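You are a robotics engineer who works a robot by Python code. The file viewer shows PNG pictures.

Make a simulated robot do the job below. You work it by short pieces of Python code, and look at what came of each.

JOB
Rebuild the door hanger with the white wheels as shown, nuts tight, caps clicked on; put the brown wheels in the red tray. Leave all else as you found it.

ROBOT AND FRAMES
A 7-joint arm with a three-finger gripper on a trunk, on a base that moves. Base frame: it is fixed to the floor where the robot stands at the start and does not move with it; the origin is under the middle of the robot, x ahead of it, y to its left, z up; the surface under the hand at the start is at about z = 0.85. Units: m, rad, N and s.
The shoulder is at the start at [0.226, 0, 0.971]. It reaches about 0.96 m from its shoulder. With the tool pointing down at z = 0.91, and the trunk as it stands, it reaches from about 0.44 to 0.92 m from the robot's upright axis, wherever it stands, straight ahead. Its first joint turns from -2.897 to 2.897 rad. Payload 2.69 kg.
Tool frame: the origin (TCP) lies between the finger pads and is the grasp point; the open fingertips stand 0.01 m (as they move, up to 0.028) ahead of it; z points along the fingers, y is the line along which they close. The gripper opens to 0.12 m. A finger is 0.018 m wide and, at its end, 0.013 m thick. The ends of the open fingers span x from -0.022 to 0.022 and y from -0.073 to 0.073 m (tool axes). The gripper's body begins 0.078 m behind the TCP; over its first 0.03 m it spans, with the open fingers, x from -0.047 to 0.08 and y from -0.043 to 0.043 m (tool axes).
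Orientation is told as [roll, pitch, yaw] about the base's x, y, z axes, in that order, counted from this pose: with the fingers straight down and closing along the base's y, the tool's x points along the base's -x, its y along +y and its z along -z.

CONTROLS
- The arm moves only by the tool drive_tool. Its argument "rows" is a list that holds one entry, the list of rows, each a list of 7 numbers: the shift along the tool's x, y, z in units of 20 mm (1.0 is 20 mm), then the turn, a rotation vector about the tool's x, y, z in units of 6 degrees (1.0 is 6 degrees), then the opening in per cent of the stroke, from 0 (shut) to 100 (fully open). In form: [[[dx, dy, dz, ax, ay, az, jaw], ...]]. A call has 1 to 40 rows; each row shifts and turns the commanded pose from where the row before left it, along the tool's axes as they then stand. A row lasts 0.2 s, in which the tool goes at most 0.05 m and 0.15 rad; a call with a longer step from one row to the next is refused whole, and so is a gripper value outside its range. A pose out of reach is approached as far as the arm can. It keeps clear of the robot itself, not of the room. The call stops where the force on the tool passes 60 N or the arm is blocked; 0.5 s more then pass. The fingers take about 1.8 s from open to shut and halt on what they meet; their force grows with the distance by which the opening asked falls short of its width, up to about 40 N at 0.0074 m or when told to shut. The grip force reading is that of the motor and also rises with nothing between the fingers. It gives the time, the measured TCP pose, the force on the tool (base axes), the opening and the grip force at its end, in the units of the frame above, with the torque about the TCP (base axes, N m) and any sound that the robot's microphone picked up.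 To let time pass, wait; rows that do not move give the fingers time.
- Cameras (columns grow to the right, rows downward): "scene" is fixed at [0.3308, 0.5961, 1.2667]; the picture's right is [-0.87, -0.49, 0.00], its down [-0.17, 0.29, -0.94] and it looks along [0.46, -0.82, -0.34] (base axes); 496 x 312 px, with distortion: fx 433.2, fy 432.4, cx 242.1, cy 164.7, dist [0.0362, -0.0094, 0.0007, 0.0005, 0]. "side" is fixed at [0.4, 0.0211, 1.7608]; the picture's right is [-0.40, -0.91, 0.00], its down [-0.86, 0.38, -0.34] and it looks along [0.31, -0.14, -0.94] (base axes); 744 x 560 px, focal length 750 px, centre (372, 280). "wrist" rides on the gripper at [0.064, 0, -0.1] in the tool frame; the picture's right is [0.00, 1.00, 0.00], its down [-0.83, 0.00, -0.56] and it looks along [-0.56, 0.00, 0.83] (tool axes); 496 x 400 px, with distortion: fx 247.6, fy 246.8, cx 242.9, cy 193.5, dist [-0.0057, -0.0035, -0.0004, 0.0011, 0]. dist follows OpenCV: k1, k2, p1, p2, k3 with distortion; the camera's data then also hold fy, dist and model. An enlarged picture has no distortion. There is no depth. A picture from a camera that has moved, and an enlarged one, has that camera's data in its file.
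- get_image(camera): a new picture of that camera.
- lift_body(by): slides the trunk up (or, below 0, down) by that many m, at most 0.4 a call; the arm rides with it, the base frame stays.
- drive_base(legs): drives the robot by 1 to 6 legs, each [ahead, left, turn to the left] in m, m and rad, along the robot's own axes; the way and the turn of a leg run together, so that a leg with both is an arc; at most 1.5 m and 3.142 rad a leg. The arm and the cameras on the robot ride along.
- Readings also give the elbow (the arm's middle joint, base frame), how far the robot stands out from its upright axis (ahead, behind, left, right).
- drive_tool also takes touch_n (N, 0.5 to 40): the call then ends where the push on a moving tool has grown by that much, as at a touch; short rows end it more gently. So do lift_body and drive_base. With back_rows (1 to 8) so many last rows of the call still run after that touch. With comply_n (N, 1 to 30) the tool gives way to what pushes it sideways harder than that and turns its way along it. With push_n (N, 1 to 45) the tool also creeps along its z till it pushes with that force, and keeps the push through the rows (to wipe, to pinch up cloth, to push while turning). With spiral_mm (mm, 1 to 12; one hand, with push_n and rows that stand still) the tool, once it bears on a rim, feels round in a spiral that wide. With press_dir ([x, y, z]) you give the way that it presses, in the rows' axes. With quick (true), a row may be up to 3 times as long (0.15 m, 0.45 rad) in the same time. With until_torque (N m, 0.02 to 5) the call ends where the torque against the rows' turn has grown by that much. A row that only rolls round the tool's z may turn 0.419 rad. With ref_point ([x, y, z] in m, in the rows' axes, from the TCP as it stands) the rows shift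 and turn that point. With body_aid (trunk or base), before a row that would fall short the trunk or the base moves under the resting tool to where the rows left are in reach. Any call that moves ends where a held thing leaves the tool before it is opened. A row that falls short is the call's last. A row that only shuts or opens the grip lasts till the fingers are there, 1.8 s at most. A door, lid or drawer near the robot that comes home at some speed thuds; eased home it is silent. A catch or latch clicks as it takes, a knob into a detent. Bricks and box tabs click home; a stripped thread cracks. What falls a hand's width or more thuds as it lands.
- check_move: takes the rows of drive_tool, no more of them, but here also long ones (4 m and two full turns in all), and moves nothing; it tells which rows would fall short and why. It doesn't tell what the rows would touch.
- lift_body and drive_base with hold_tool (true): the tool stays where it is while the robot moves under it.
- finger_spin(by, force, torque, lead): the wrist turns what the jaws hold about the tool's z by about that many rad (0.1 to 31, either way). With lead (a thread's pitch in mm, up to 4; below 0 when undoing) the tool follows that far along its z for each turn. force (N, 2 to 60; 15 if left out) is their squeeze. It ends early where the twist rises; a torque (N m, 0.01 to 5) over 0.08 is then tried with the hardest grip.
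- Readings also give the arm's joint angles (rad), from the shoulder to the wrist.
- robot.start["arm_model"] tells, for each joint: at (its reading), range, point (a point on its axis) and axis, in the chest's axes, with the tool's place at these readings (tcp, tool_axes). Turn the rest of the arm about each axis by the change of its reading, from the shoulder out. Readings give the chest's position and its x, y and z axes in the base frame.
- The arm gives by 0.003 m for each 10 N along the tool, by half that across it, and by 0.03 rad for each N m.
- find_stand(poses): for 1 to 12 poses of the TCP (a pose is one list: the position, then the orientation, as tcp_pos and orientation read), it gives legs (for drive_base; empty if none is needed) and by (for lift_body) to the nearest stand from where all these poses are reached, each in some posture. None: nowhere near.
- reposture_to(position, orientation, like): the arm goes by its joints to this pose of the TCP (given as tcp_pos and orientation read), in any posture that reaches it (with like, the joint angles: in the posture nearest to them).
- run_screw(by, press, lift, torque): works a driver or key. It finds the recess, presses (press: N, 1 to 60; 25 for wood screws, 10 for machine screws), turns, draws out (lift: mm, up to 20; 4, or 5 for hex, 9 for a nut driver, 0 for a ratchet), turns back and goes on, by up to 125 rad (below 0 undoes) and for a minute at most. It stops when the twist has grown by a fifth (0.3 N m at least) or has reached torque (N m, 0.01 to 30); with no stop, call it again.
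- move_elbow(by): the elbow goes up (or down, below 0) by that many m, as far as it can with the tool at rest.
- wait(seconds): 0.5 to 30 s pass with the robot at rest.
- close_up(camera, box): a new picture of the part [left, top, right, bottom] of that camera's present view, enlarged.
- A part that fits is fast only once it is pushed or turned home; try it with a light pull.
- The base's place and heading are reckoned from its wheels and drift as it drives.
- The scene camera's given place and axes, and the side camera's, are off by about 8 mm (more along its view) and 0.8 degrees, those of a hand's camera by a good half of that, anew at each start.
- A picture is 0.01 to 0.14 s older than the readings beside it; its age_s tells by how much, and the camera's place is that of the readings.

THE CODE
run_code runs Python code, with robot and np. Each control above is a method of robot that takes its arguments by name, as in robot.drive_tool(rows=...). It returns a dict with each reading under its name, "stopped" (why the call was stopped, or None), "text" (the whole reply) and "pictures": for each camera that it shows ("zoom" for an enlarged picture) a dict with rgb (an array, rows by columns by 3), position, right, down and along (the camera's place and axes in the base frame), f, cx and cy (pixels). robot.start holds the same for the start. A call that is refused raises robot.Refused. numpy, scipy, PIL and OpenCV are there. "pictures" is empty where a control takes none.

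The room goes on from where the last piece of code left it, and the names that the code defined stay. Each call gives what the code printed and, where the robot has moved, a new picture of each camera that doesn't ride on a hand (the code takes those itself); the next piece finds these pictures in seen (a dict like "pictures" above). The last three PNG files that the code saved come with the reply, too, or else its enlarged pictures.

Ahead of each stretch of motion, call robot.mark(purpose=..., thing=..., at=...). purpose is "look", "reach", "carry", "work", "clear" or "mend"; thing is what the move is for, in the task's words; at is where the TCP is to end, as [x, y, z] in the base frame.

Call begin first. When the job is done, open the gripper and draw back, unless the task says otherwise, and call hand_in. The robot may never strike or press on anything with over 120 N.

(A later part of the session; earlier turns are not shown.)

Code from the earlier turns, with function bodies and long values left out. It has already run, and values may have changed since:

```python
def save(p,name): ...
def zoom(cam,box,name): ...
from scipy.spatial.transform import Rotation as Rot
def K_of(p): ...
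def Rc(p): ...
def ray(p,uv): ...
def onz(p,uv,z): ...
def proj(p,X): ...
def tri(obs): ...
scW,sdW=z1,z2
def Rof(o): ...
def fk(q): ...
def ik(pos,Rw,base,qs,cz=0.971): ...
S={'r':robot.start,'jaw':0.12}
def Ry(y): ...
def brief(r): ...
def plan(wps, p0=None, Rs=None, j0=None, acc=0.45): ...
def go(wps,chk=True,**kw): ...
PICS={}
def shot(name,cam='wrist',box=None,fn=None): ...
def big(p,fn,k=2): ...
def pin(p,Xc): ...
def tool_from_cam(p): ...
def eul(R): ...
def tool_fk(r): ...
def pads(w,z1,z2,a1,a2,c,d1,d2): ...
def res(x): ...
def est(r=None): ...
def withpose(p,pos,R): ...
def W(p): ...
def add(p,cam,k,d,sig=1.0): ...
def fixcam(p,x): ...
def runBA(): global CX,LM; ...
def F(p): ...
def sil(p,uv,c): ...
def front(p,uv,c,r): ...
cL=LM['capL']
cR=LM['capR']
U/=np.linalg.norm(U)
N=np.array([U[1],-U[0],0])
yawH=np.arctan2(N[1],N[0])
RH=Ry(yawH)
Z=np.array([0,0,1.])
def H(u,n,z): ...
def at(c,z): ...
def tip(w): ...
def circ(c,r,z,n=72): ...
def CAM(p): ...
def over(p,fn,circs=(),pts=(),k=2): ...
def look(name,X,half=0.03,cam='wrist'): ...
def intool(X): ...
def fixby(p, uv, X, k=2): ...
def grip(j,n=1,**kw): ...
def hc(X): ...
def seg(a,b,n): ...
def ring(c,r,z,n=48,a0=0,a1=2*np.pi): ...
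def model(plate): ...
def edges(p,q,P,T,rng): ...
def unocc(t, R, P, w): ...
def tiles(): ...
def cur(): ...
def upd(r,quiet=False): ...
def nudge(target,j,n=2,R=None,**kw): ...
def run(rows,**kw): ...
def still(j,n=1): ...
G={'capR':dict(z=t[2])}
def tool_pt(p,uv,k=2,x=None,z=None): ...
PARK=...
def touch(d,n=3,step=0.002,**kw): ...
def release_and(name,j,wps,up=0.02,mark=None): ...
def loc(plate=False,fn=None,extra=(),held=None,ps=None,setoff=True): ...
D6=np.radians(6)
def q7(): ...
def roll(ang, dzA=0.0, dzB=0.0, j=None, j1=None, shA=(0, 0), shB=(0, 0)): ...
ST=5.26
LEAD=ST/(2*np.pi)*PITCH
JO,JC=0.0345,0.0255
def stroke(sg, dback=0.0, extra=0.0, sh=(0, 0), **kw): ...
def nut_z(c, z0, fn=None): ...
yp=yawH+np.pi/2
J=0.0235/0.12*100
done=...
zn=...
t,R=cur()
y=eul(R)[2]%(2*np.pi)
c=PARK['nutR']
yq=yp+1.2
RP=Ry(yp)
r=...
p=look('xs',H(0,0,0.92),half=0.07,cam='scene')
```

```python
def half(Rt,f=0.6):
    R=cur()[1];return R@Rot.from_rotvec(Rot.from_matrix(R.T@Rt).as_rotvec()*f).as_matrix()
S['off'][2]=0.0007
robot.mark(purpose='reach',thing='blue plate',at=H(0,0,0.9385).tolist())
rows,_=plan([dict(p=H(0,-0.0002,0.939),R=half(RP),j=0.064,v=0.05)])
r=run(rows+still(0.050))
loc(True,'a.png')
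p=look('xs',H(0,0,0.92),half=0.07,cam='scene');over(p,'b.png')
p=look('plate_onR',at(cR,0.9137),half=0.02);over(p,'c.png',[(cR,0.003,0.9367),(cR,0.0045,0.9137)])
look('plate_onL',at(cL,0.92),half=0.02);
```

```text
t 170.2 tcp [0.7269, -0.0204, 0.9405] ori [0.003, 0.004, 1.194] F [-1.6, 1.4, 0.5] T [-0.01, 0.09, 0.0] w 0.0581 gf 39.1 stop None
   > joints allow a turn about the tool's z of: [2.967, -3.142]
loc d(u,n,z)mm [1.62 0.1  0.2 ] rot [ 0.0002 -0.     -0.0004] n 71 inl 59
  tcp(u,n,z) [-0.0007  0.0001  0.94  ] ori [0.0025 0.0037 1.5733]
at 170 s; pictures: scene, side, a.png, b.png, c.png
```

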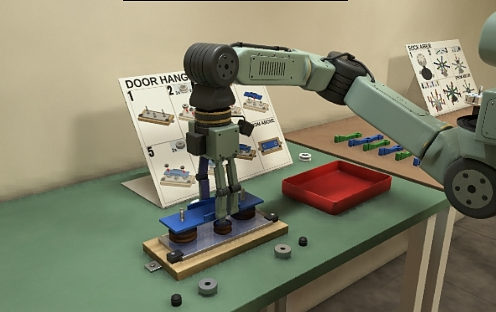

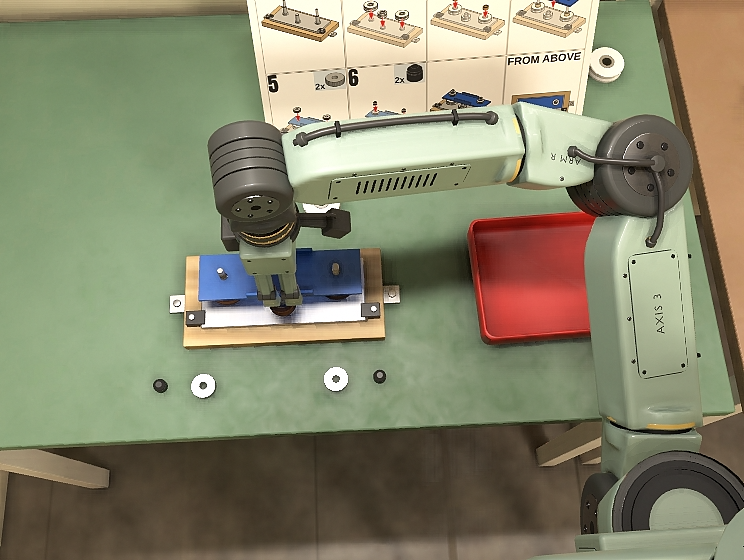

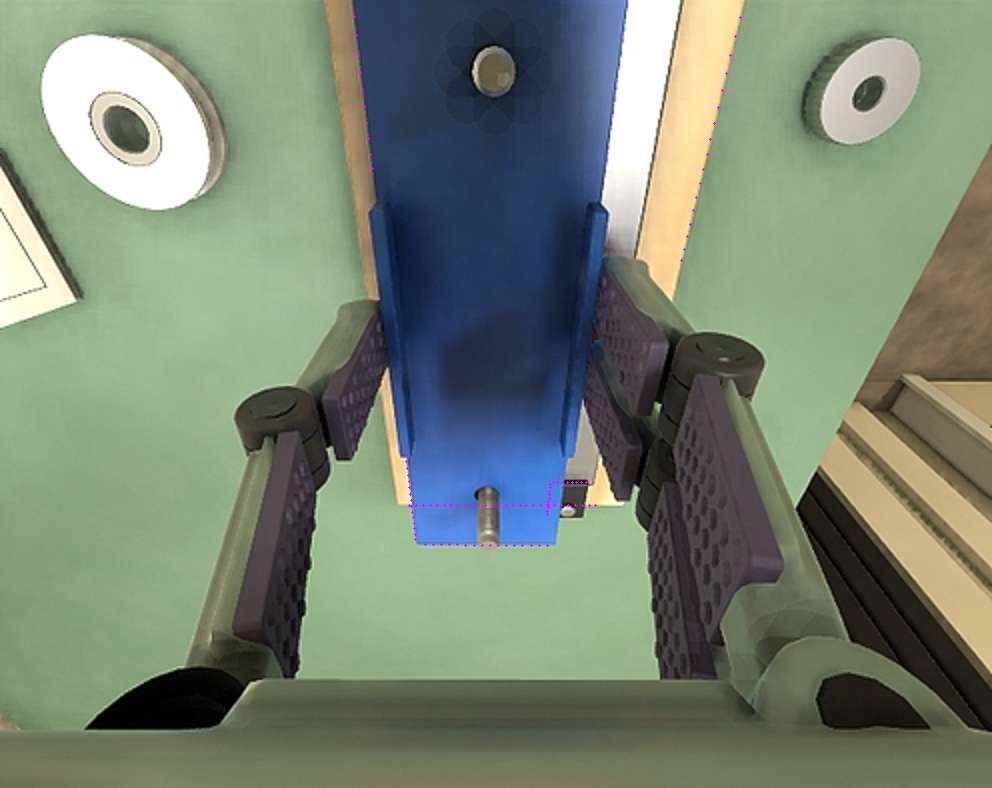

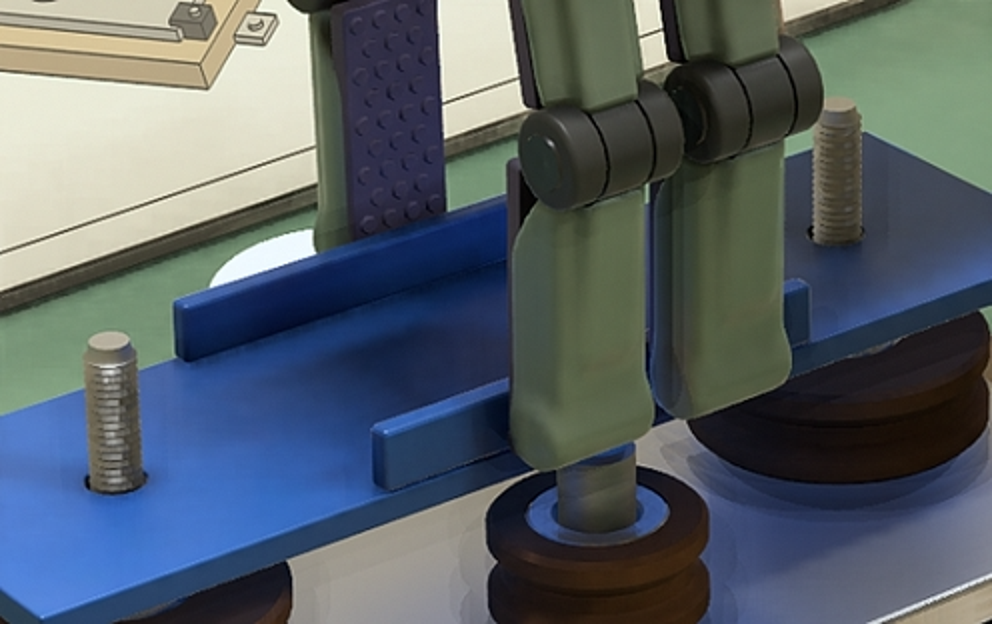

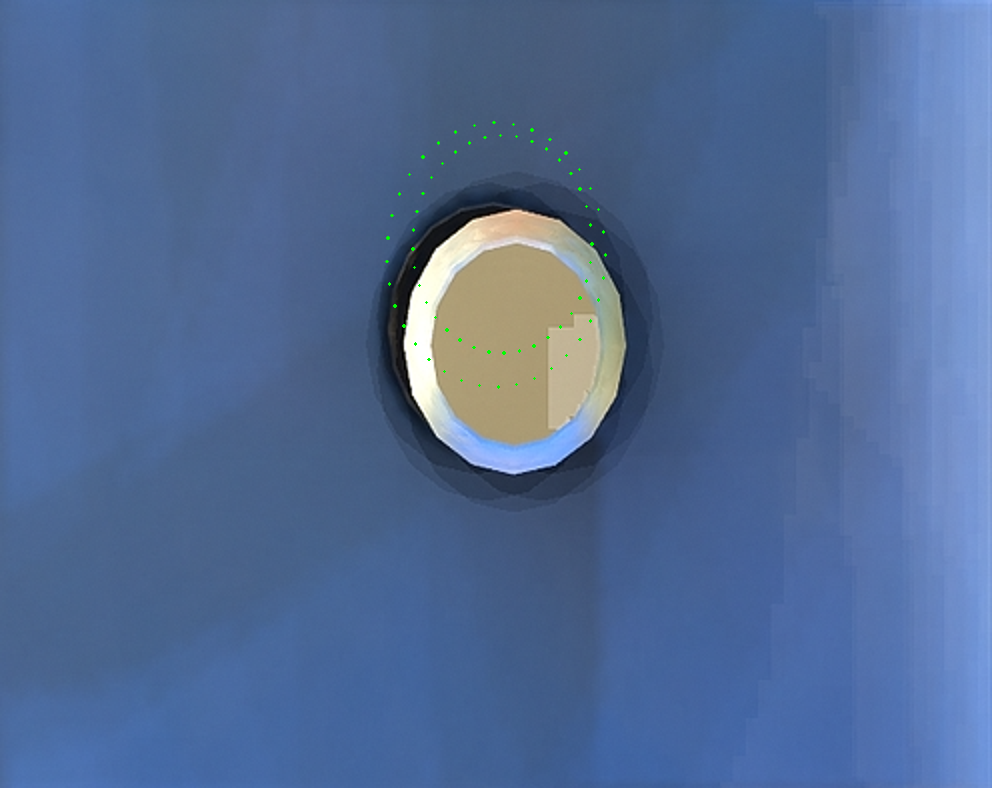

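```python
robot.mark(purpose='carry',thing='blue plate off the studs',at=H(0.11,0.108,0.881).tolist())
t,R=cur();G['plate']=dict(t=est()[0],R=est()[1])
r=go([dict(p=t+Z*0.034,v=0.025)],touch_n=10)
p=look('xs',H(0,0,0.92),half=0.09,cam='scene');over(p,'b.png')
p=shot('plate_up');over(p,'a.png')
p=look('plate_upR',at(cR,0.94),half=0.02);over(p,'c.png')
```

```text
t 172.0 tcp [0.7282, -0.0201, 0.9731] ori [-0.002, 0.005, 1.193] F [-0.6, -0.1, -1.4] T [0.01, 0.0, -0.03] w 0.0581 gf 38.8 stop None
   > joints allow a turn about the tool's z of: [2.967, -3.142]
at 172 s; pictures: scene, side, b.png, a.png, c.png
```

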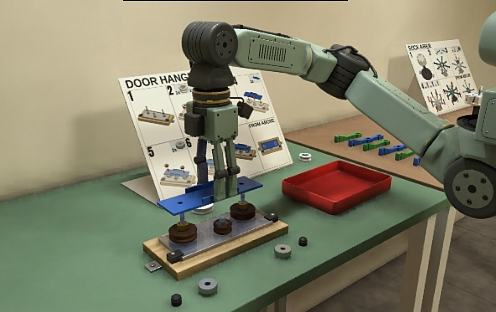

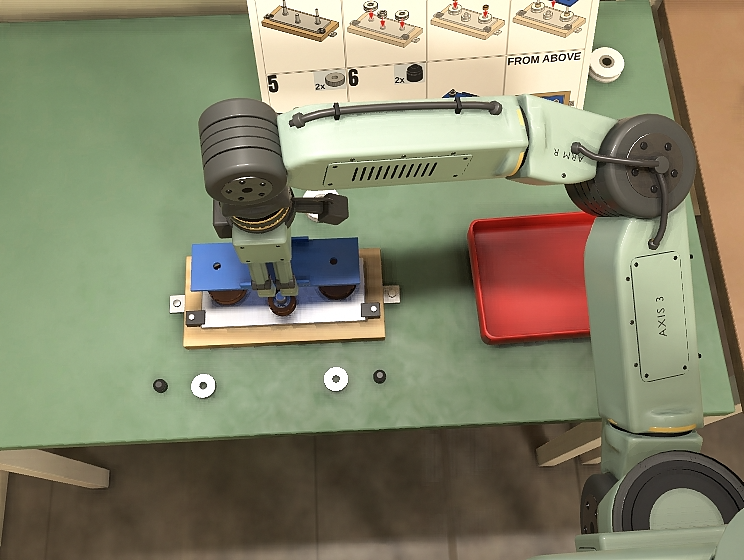

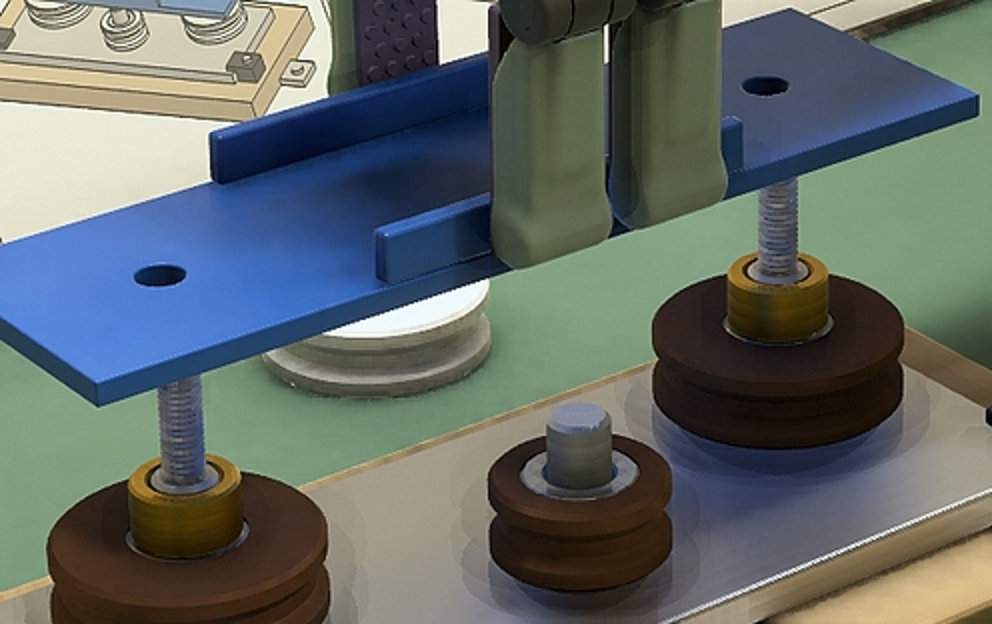

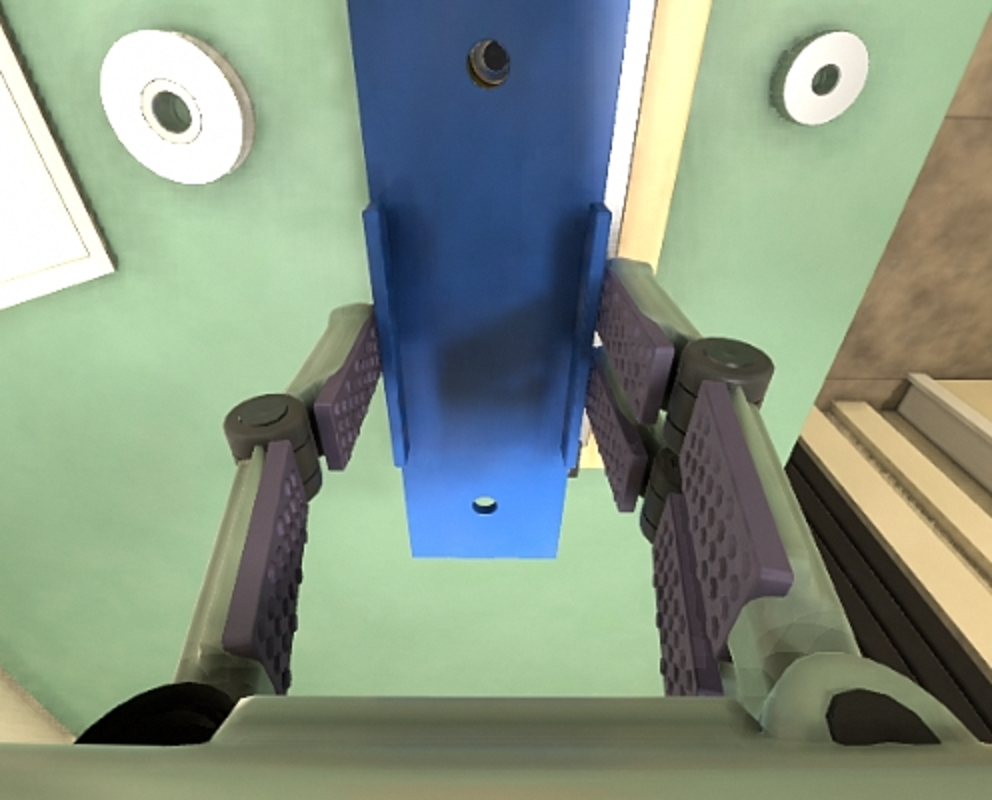

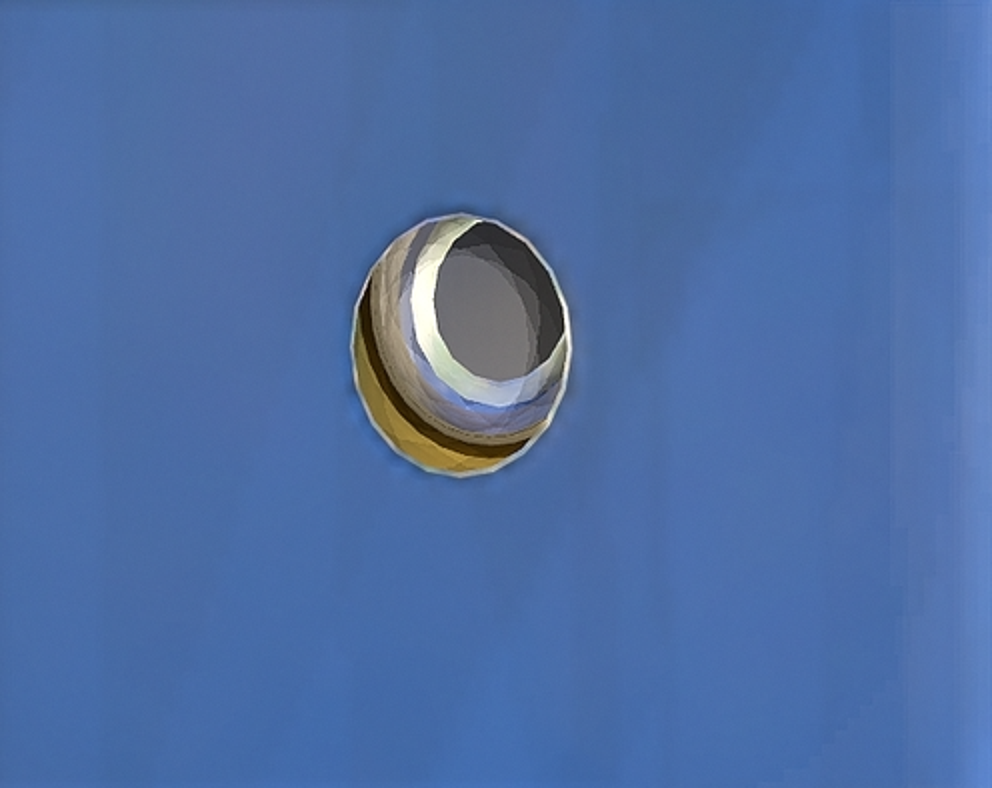

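```python
c=H(0.112,0.108,0);PARK['plate']=c
t,R=cur()
r=go([dict(p=t+Z*0.012,b=0.01),dict(p=at(c,0.98),R=half(RP),b=0.05),dict(p=at(c,0.889))])
r=touch(0.014,2.5)
assert r['stopped']
r=release_and('plate',0.069,lambda t:[dict(p=at(t,0.985),R=Ry(yp-0.35),b=0.03),dict(p=at(cL,0.985),R=Ry(yawH+0.05),j=0.034,b=0.01),dict(p=at(cL,0.972),R=RH,v=0.1)],up=0.022,mark=dict(purpose='reach',thing='left spacer',at=at(cL,0.928).tolist()))
loc(False,'c.png')
p=look('x',at(cL,0.915),half=0.035);over(p,'a.png',[(cL,0.0245,0.898),(cL,0.003,0.9367),(cL,0.01,0.9095)]);print(intool(cL))
p=look('xs',at(cL,0.91),cam='scene');over(p,'b.png',[(cL,0.0245,0.898),(cL,0.003,0.9367),(cL,0.01,0.9095)])
```

```text
t 174.2 tcp [0.8676, 0.0453, 0.8873] ori [0.0, -0.001, 1.194] F [0.1, 0.0, -1.9] T [0.02, 0.0, -0.02] w 0.0581 gf 38.8 stop None
   > joints allow a turn about the tool's z of: [3.316, -2.793]
t 175.9 tcp [0.8682, 0.0448, 0.8837] ori [0.0, -0.001, 1.194] F [-0.1, -0.9, -1.8] T [0.02, 0.0, 0.0] w 0.0581 gf 38.8 stop stopped in row 6: the force on the tool changed by as much as was asked; the commanded pose now lies on the row's line, as far along as the tool got
   > joints allow a turn about the tool's z of: [3.316, -2.793]
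   > stopped in row 6: the force on the tool changed by as much as was asked; the commanded pose now lies on the row's line, as far along as the tool got
t 176.4 tcp [0.8682, 0.0449, 0.8837] ori [0.0, -0.001, 1.194] F [-0.4, -0.3, 0.4] T [-0.02, 0.01, 0.01] w 0.0693 gf 0.1 stop None
   > mean force: [0.06, -0.02, -0.59]
   > joints allow a turn about the tool's z of: [3.316, -2.793]
t 179.9 tcp [0.7526, 0.0443, 0.9695] ori [0.0, -0.002, -0.384] F [0.1, 0.5, 0.2] T [0.03, 0.02, 0.02] w 0.0337 gf 0.1 stop None
   > joints allow a turn about the tool's z of: [1.396, -4.712]
loc d(u,n,z)mm [-1.43  1.58 -0.13] rot [-0.0005 -0.0003  0.0013] n 180 inl 151
  tcp(u,n,z) [0.0659 0.0022 0.9694] ori [-0.0006 -0.0032 -0.0032]
[0.0023 0.001  0.0276]
at 180 s; pictures: scene, side, c.png, a.png, b.png
```

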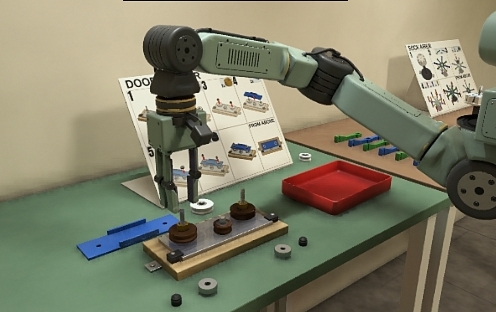

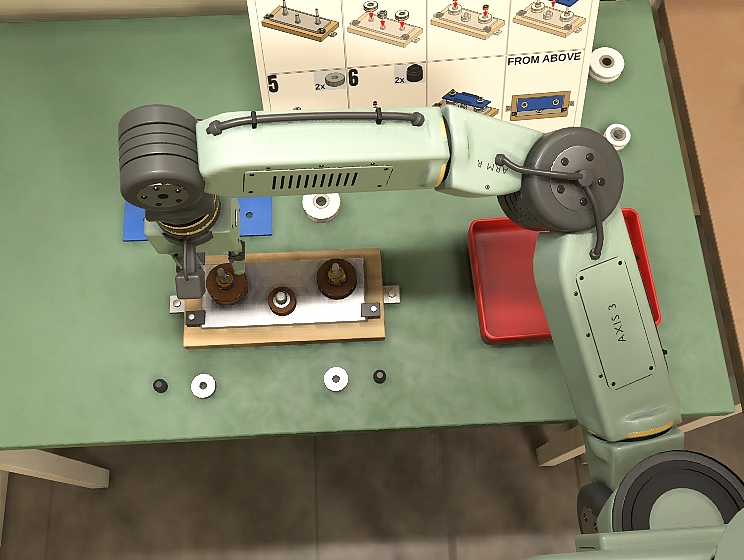

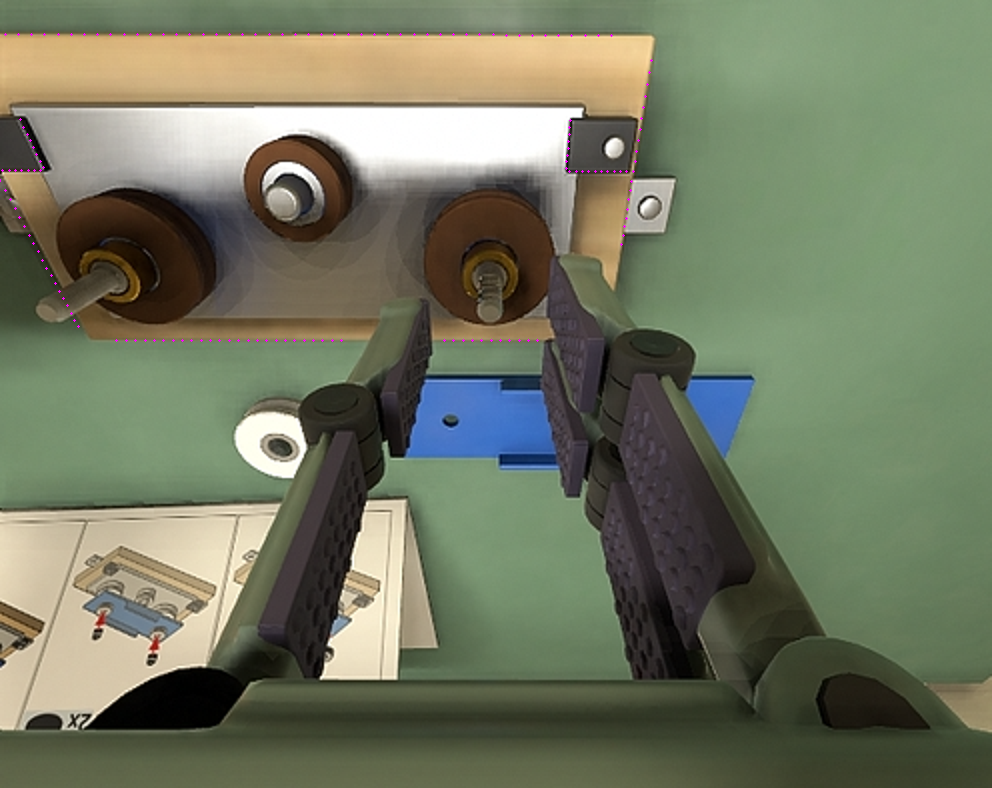

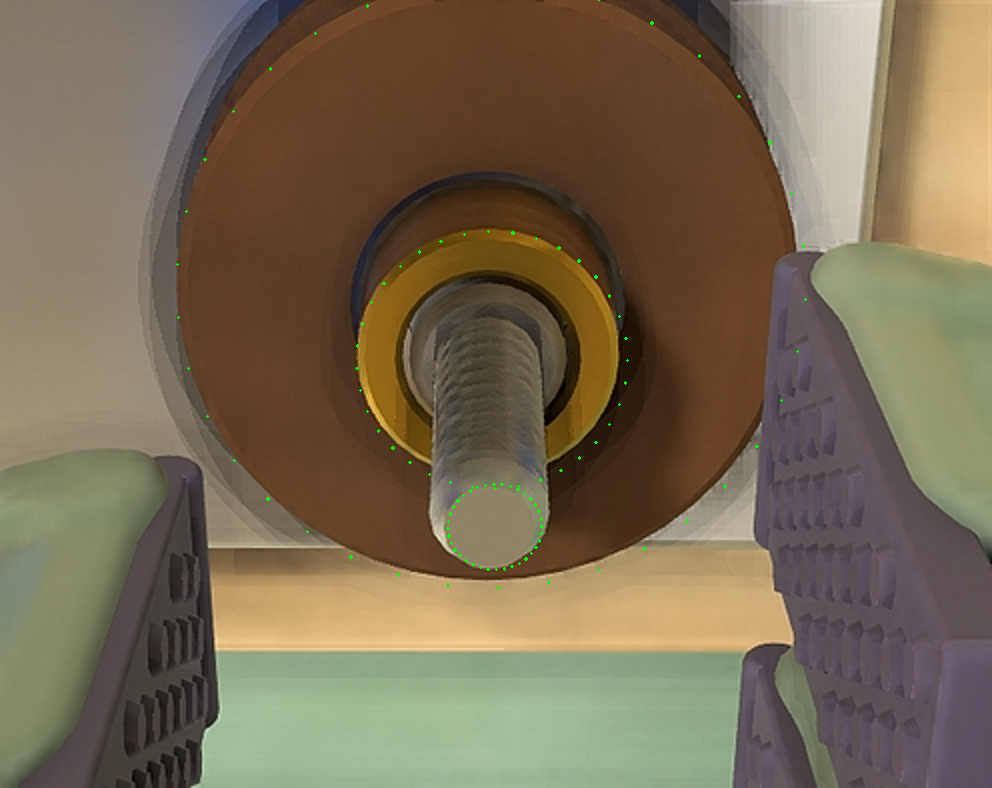

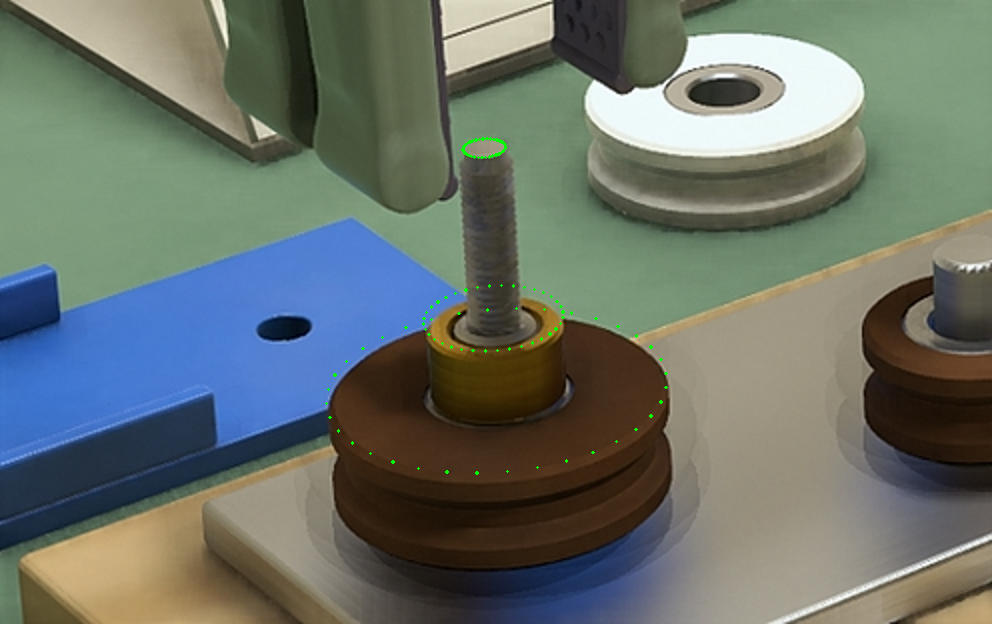

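```python
def take_off(name,c,zg,jpre,jg,wexp,lift,plate=False,yoff=0.0003):
    robot.mark(purpose='reach',thing=name,at=at(c,zg).tolist())
    rows,_=plan([dict(p=at(c,zg)-U*yoff,R=half(RH),j=jpre,v=0.07)])
    r=run(rows+still(jg))
    loc(plate);print('in tool',intool(c));G[name]=dict(t=cur()[0])
    ok=abs(r['width']-wexp)<0.003 and np.linalg.norm(r['contact_force'])<10
    if not ok: print('NOT OK');return False
    robot.mark(purpose='carry',thing=name+' off its pin',at=at(c,zg+lift).tolist())
    t,R=cur();r=go([dict(p=t+Z*lift*0.35,v=0.04),dict(p=t+Z*lift,v=0.09)])
    return abs(r['width']-wexp)<0.003
ok=take_off('left spacer',cL,0.9275,0.027,0.0145,0.019,0.048)
p=look('x',at(cL,0.945),half=0.035);over(p,'a.png')
p=look('xs',at(cL,0.93),cam='scene');over(p,'b.png')
```

```text
t 182.2 tcp [0.7538, 0.0461, 0.9286] ori [0.005, 0.004, -0.375] F [0.4, -0.5, 0.7] T [-0.01, 0.05, -0.01] w 0.0195 gf 19.4 stop None
   > joints allow a turn about the tool's z of: [1.396, -4.712]
loc d(u,n,z)mm [-2.15  0.73  1.57] rot [-0.0005  0.      0.0011] n 114 inl 92
  tcp(u,n,z) [0.0666 0.0009 0.9308] ori [0.0048 0.0036 0.0046]
in tool [ 0.0009  0.0004 -0.011 ]
t 183.7 tcp [0.7507, 0.0485, 0.9765] ori [0.005, 0.004, -0.375] F [0.4, 0.7, -0.2] T [-0.02, -0.02, -0.01] w 0.0195 gf 19.6 stop None
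   > joints allow a turn about the tool's z of: [1.396, -4.712]
at 184 s; pictures: scene, side, a.png, b.png
```

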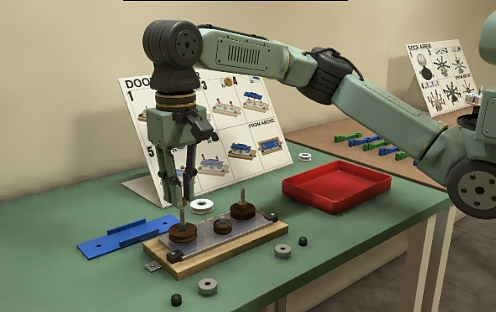

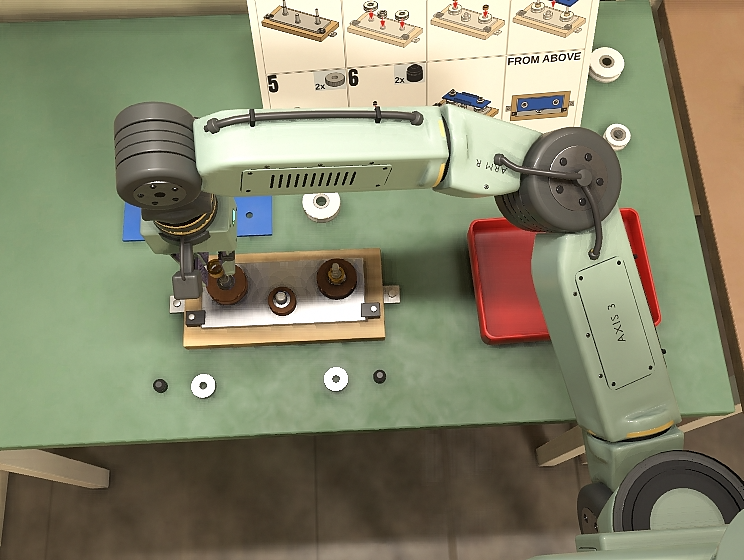

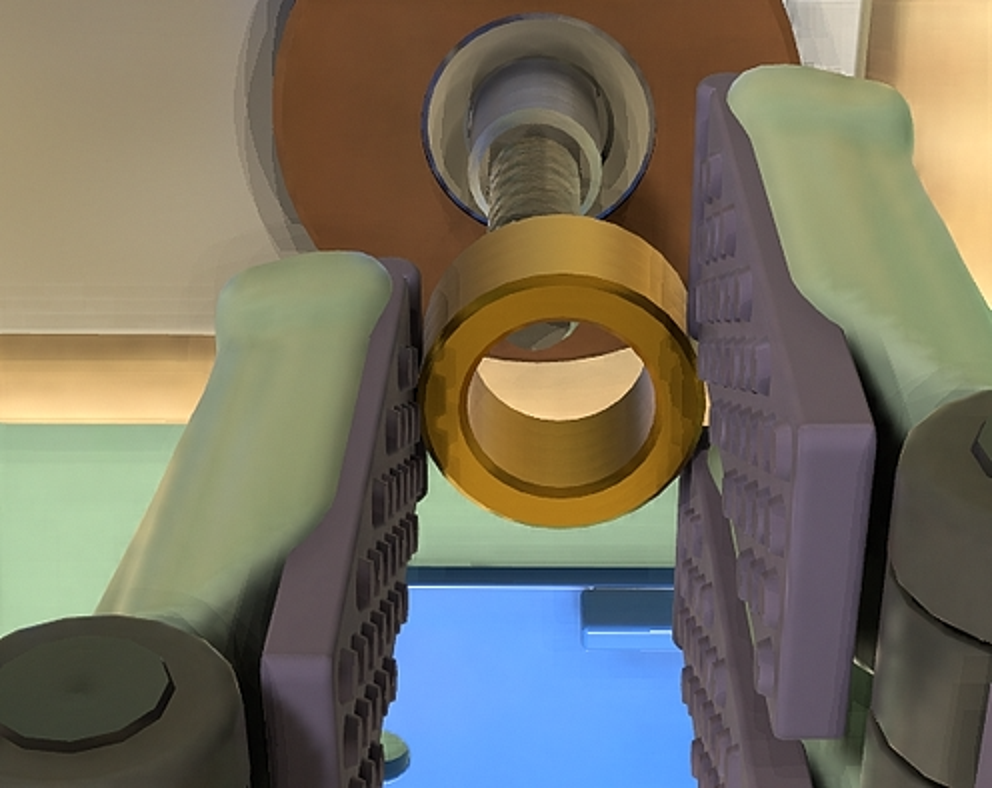

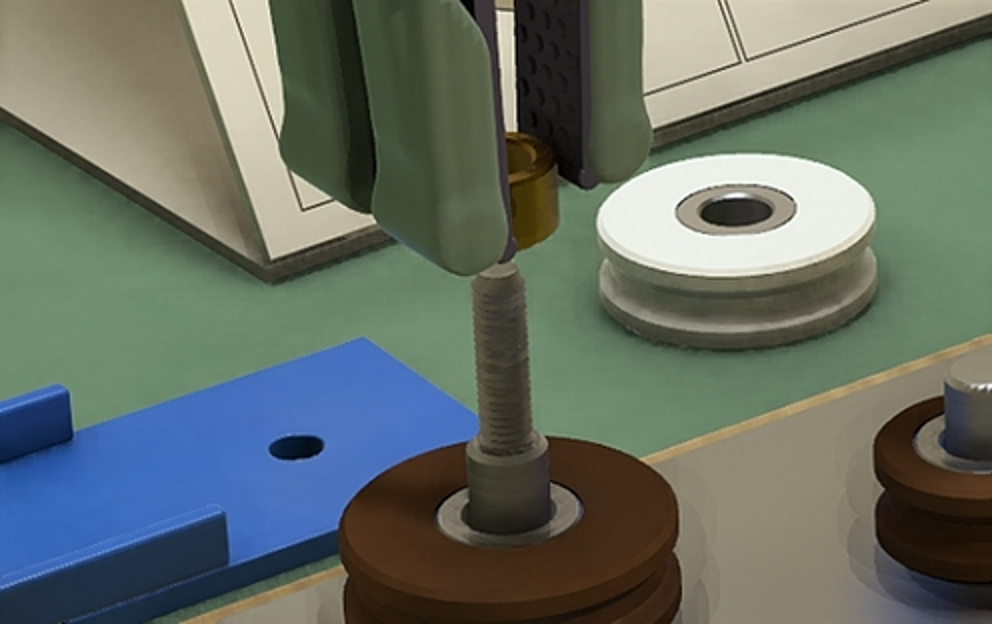

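```python
def park(name,zc,R=None,ztop=0.98):
    c=PARK[name];t,_=cur()
    robot.mark(purpose='carry',thing=name+' to the table',at=at(c,zc).tolist())
    go([dict(p=t+Z*0.008,b=0.008),dict(p=at(c,ztop),R=half(RH) if R is None else R,b=0.05),dict(p=at(c,zc+0.008))])
    r=touch(0.016,2.5);assert r['stopped']
park('spL',0.882)
r=release_and('spL',0.028,lambda t:[dict(p=at(t,0.985),b=0.04),dict(p=at(cR,0.985),R=RH,j=0.032,b=0.015),dict(p=at(cR,0.968),v=0.1)],mark=dict(purpose='reach',thing='right spacer',at=at(cR,0.928).tolist()))
loc(False)
p=look('x',at(cR,0.915),half=0.035);over(p,'a.png',[(cR,0.0245,0.897),(cR,0.003,0.9367),(cR,0.0098,0.9085)]);print(intool(cR))
p=look('xs',at(PARK['spL'],0.86),cam='scene');over(p,'b.png')
```

```text
t 185.8 tcp [0.634, 0.0666, 0.8895] ori [0.0, -0.001, -0.382] F [0.2, -0.3, 0.1] T [0.02, 0.01, 0.03] w 0.0195 gf 19.1 stop None
   > joints allow a turn about the tool's z of: [1.047, -5.061]
t 187.3 tcp [0.6341, 0.0666, 0.8837] ori [0.0, -0.001, -0.382] F [0.5, -0.5, 0.2] T [-0.01, 0.0, 0.01] w 0.0195 gf 19.7 stop stopped in row 5: the force on the tool changed by as much as was asked; the commanded pose now lies on the row's line, as far along as the tool got
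   > joints allow a turn about the tool's z of: [1.047, -5.061]
   > stopped in row 5: the force on the tool changed by as much as was asked; the commanded pose now lies on the row's line, as far along as the tool got
t 187.8 tcp [0.6341, 0.0666, 0.8836] ori [0.0, -0.001, -0.382] F [0.2, -0.6, -0.3] T [0.0, 0.0, 0.0] w 0.028 gf 0.0 stop None
   > mean force: [0.19, -0.18, -0.09]
   > joints allow a turn about the tool's z of: [1.047, -5.061]
t 190.1 tcp [0.7037, -0.0826, 0.9696] ori [0.002, 0.001, -0.382] F [-0.3, 0.2, 1.0] T [0.01, 0.0, -0.05] w 0.0319 gf 0.0 stop None
   > joints allow a turn about the tool's z of: [1.396, -4.712]
loc d(u,n,z)mm [ 0.7   1.95 -0.53] rot [ 0.0003 -0.0003  0.0003] n 195 inl 150
  tcp(u,n,z) [-0.0672  0.0032  0.9694] ori [ 0.003   0.0004 -0.0021]
[0.0032 0.0002 0.0277]
at 190 s; pictures: scene, side, a.png, b.png
```

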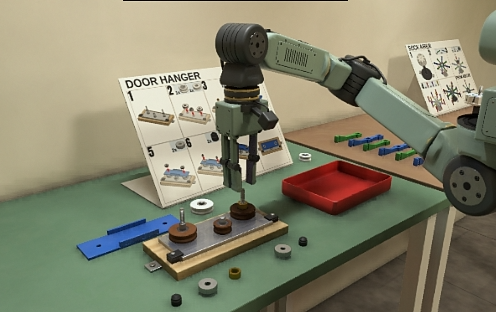

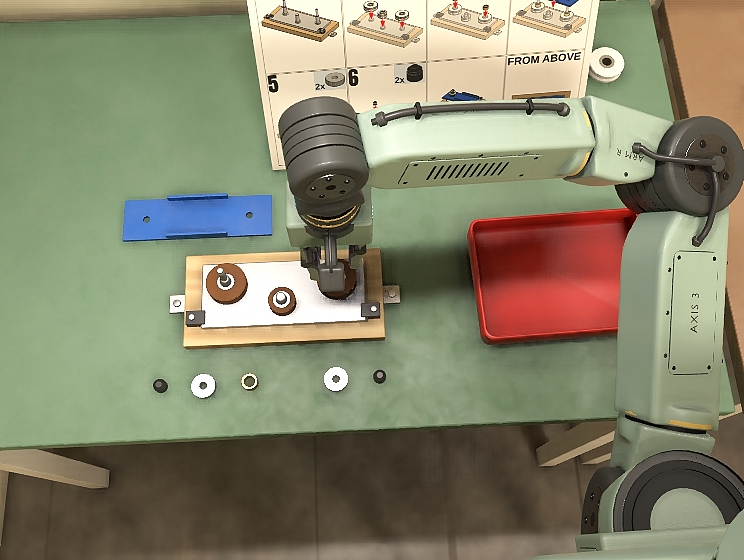

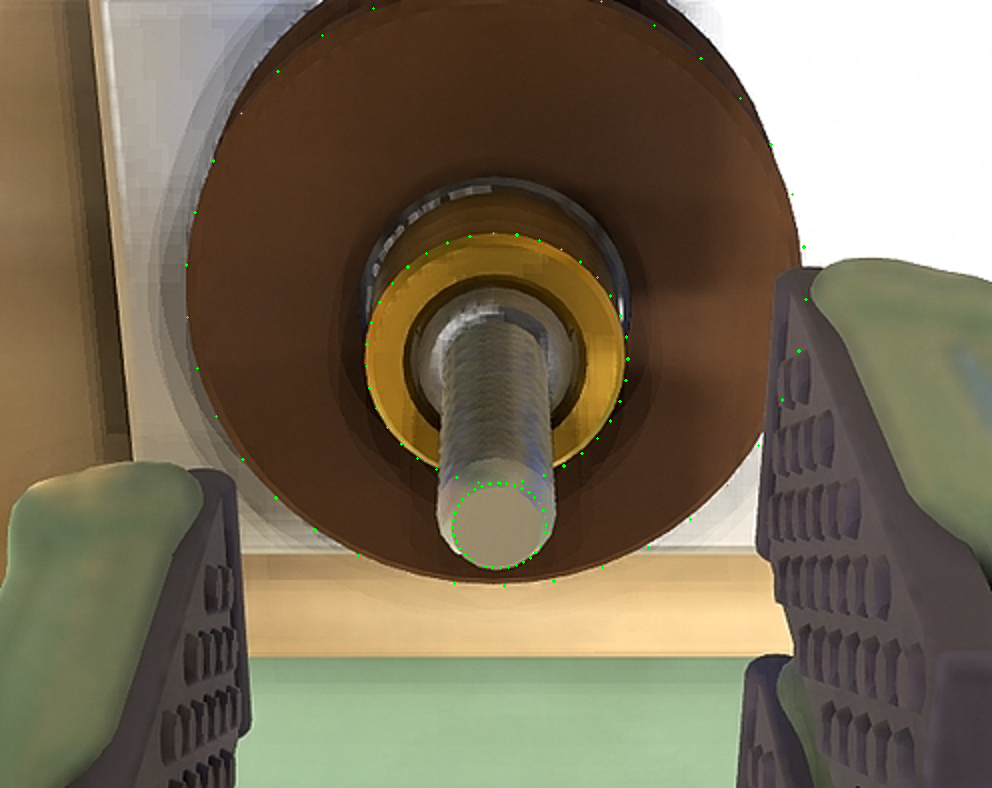

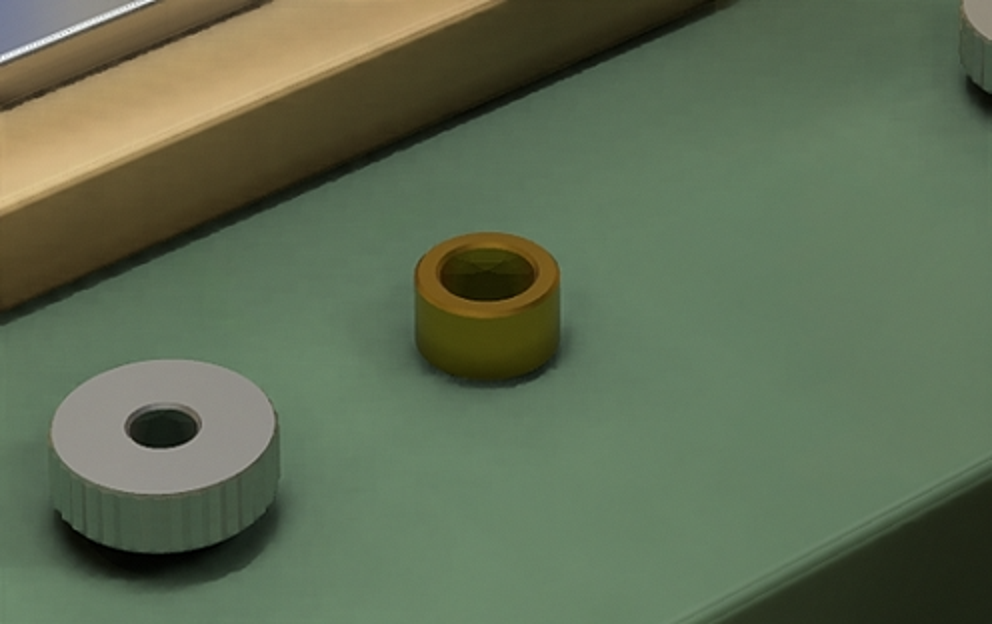

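```python
def aim(c,z):
    u=hc(at(c,0))[0];return at(c,z)-N*0.0016+U*(0.0005+0.014*np.clip(u,-0.1,0.15))
ok=take_off('right spacer',cR,0.9272,0.027,0.0145,0.019,0.048)
assert ok
park('spR',0.882)
r=release_and('spR',0.028,lambda t:[dict(p=at(t,0.985),j=0.04,b=0.04),dict(p=aim(cL,0.985),R=RH,j=0.064,b=0.02),dict(p=aim(cL,0.955),v=0.1)],mark=dict(purpose='reach',thing='left brown wheel',at=at(cL,0.91).tolist()))
loc(False)
p=look('x',at(cL,0.9),half=0.045);over(p,'a.png',[(cL,0.0245,0.897),(cL,0.003,0.9367),(cL,0.006,0.9085)]);print(intool(cL))
p=shot('sdT',cam='side',box=[450,190,680,360]);over(p,'b.png',k=1)
```

```text
t 192.4 tcp [0.6987, -0.0811, 0.9256] ori [0.0, -0.001, -0.382] F [-0.3, -0.5, 0.1] T [-0.04, 0.0, 0.01] w 0.0192 gf 19.2 stop None
   > joints allow a turn about the tool's z of: [1.396, -4.712]
loc d(u,n,z)mm [0.5  2.73 1.04] rot [ 0.0001 -0.0002  0.    ] n 124 inl 105
  tcp(u,n,z) [-0.0682 -0.0005  0.9272] ori [ 0.0002  0.0001 -0.0028]
in tool [-0.0005  0.0013 -0.0146]
t 193.8 tcp [0.6987, -0.0801, 0.9732] ori [0.0, -0.001, -0.382] F [0.1, -0.2, 0.5] T [-0.02, -0.03, -0.02] w 0.0192 gf 19.4 stop None
   > joints allow a turn about the tool's z of: [1.396, -4.712]
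t 195.9 tcp [0.6139, 0.0213, 0.8903] ori [0.002, 0.0, -0.374] F [0.0, -0.3, 0.8] T [0.03, 0.01, -0.01] w 0.0192 gf 18.7 stop None
   > joints allow a turn about the tool's z of: [1.047, -5.061]
t 197.8 tcp [0.6141, 0.0194, 0.8816] ori [0.002, 0.0, -0.374] F [0.5, -0.3, -0.1] T [-0.02, -0.03, 0.0] w 0.0192 gf 19.9 stop stopped in row 7: the force on the tool changed by as much as was asked; the commanded pose now lies on the row's line, as far along as the tool got
   > joints allow a turn about the tool's z of: [1.047, -5.061]
   > stopped in row 7: the force on the tool changed by as much as was asked; the commanded pose now lies on the row's line, as far along as the tool got
t 198.3 tcp [0.6141, 0.0194, 0.8816] ori [0.002, 0.0, -0.374] F [-0.3, 0.2, -0.1] T [0.01, 0.01, 0.01] w 0.0277 gf 0.1 stop None
   > mean force: [-0.18, -0.2, -0.08]
   > joints allow a turn about the tool's z of: [1.047, -5.061]
t 200.7 tcp [0.7498, 0.0455, 0.9511] ori [-0.007, -0.002, -0.378] F [0.4, -0.5, -0.7] T [0.0, 0.0, -0.01] w 0.0643 gf 0.0 stop None
   > joints allow a turn about the tool's z of: [1.396, -4.712]
loc d(u,n,z)mm [-1.74  1.    1.3 ] rot [-0.0002 -0.0001  0.0004] n 170 inl 138
  tcp(u,n,z) [ 0.066  -0.0015  0.9522] ori [-0.0066 -0.0018  0.0005]
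[-0.0015  0.001   0.0104]
at 201 s; pictures: scene, side, a.png, b.png
```

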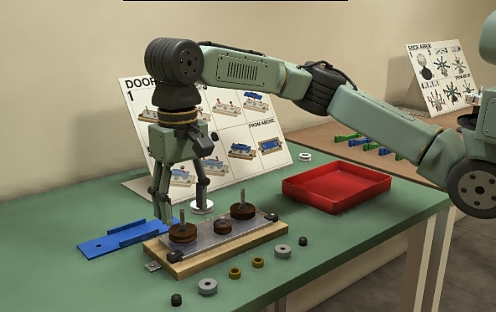

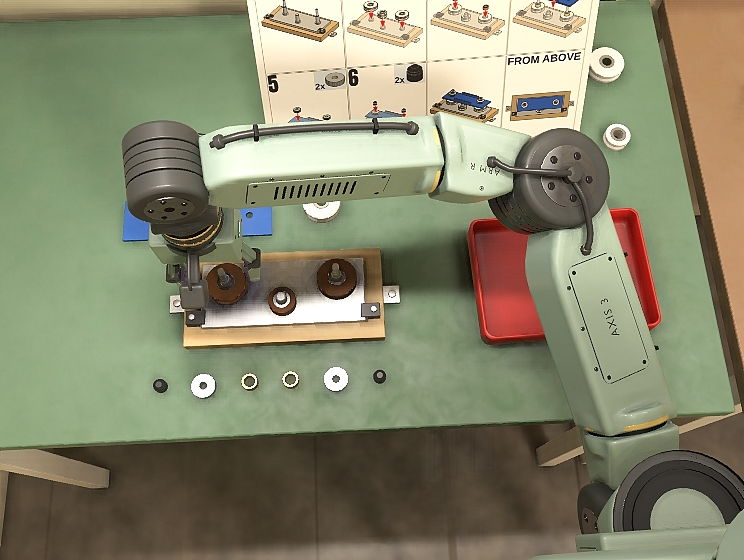

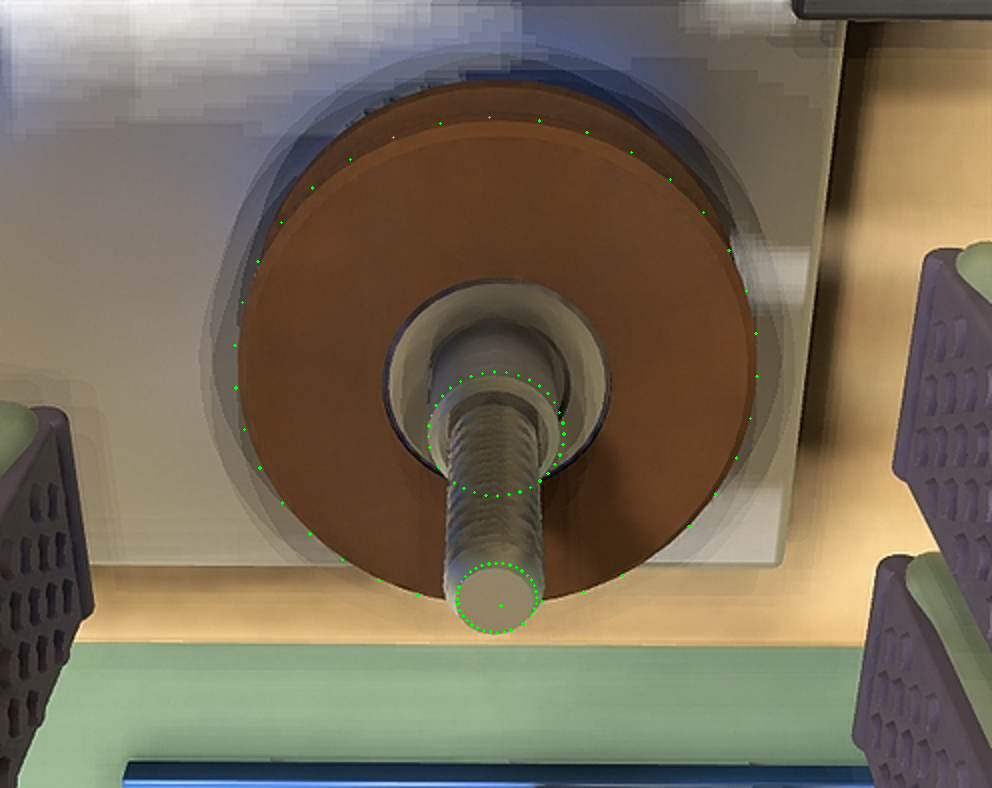

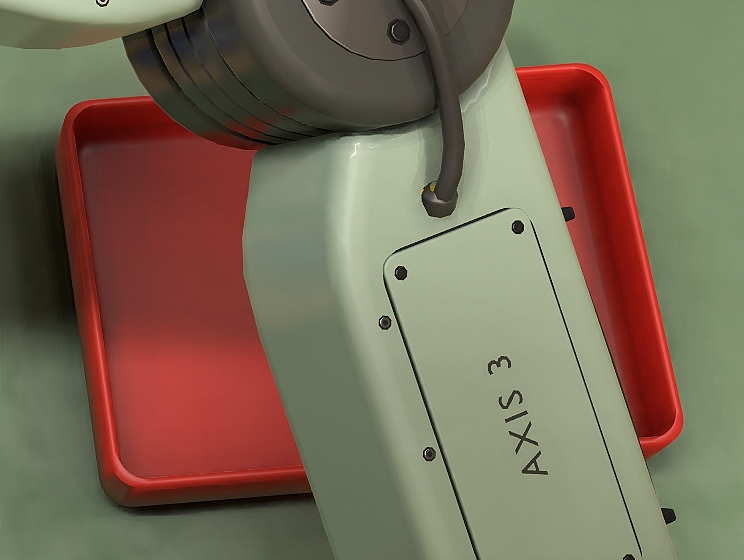

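```python
q=F(PICS['sdT']);TC=[onz(q,uv,0.877) for uv in [(68,103),(603,66),(683,433),(113,487)]]
for c in TC: print('tray',c,hc(c))
print('rim check',tri([(q,(603,66)),(F(scW),(352,153))]))
ok=take_off('left brown wheel',cL,0.9105,0.058,0.043,0.049,0.066,yoff=0.0002)
p=look('brownL_up',at(cL,0.945),half=0.045);over(p,'a.png')
p=look('xs',at(cL,0.915),cam='scene');over(p,'b.png',[(cL,0.006,0.9085),(cL,0.009,0.8815)])
```

```text
tray [ 0.709  -0.2696  0.877 ] [-0.2402  0.0763  0.877 ]
tray [ 0.6356 -0.471   0.877 ] [-0.4545  0.0827  0.877 ]
tray [ 0.4923 -0.419   0.877 ] [-0.4592 -0.0696  0.877 ]
tray [ 0.5625 -0.2136  0.877 ] [-0.2425 -0.0805  0.877 ]
rim check (array([ 0.6345, -0.4676,  0.883 ]), [0.0005, 0.0005])
t 203.0 tcp [0.7542, 0.0458, 0.9102] ori [-0.002, 0.006, -0.379] F [0.6, -0.9, -0.2] T [0.01, 0.02, -0.03] w 0.0492 gf 23.5 stop None
   > joints allow a turn about the tool's z of: [1.396, -4.712]
loc d(u,n,z)mm [-2.63  0.66  2.03] rot [-0.0004 -0.      0.0002] n 99 inl 82
  tcp(u,n,z) [0.0668 0.0012 0.9119] ori [-0.0021  0.0045  0.0015]
in tool [ 0.0013  0.0001 -0.0299]
t 204.6 tcp [0.7524, 0.0468, 0.9762] ori [0.0, 0.007, -0.379] F [0.1, -1.3, -1.3] T [0.0, -0.02, 0.0] w 0.0492 gf 23.7 stop None
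   > joints allow a turn about the tool's z of: [1.396, -4.712]
at 205 s; pictures: scene, side, a.png, b.png
```

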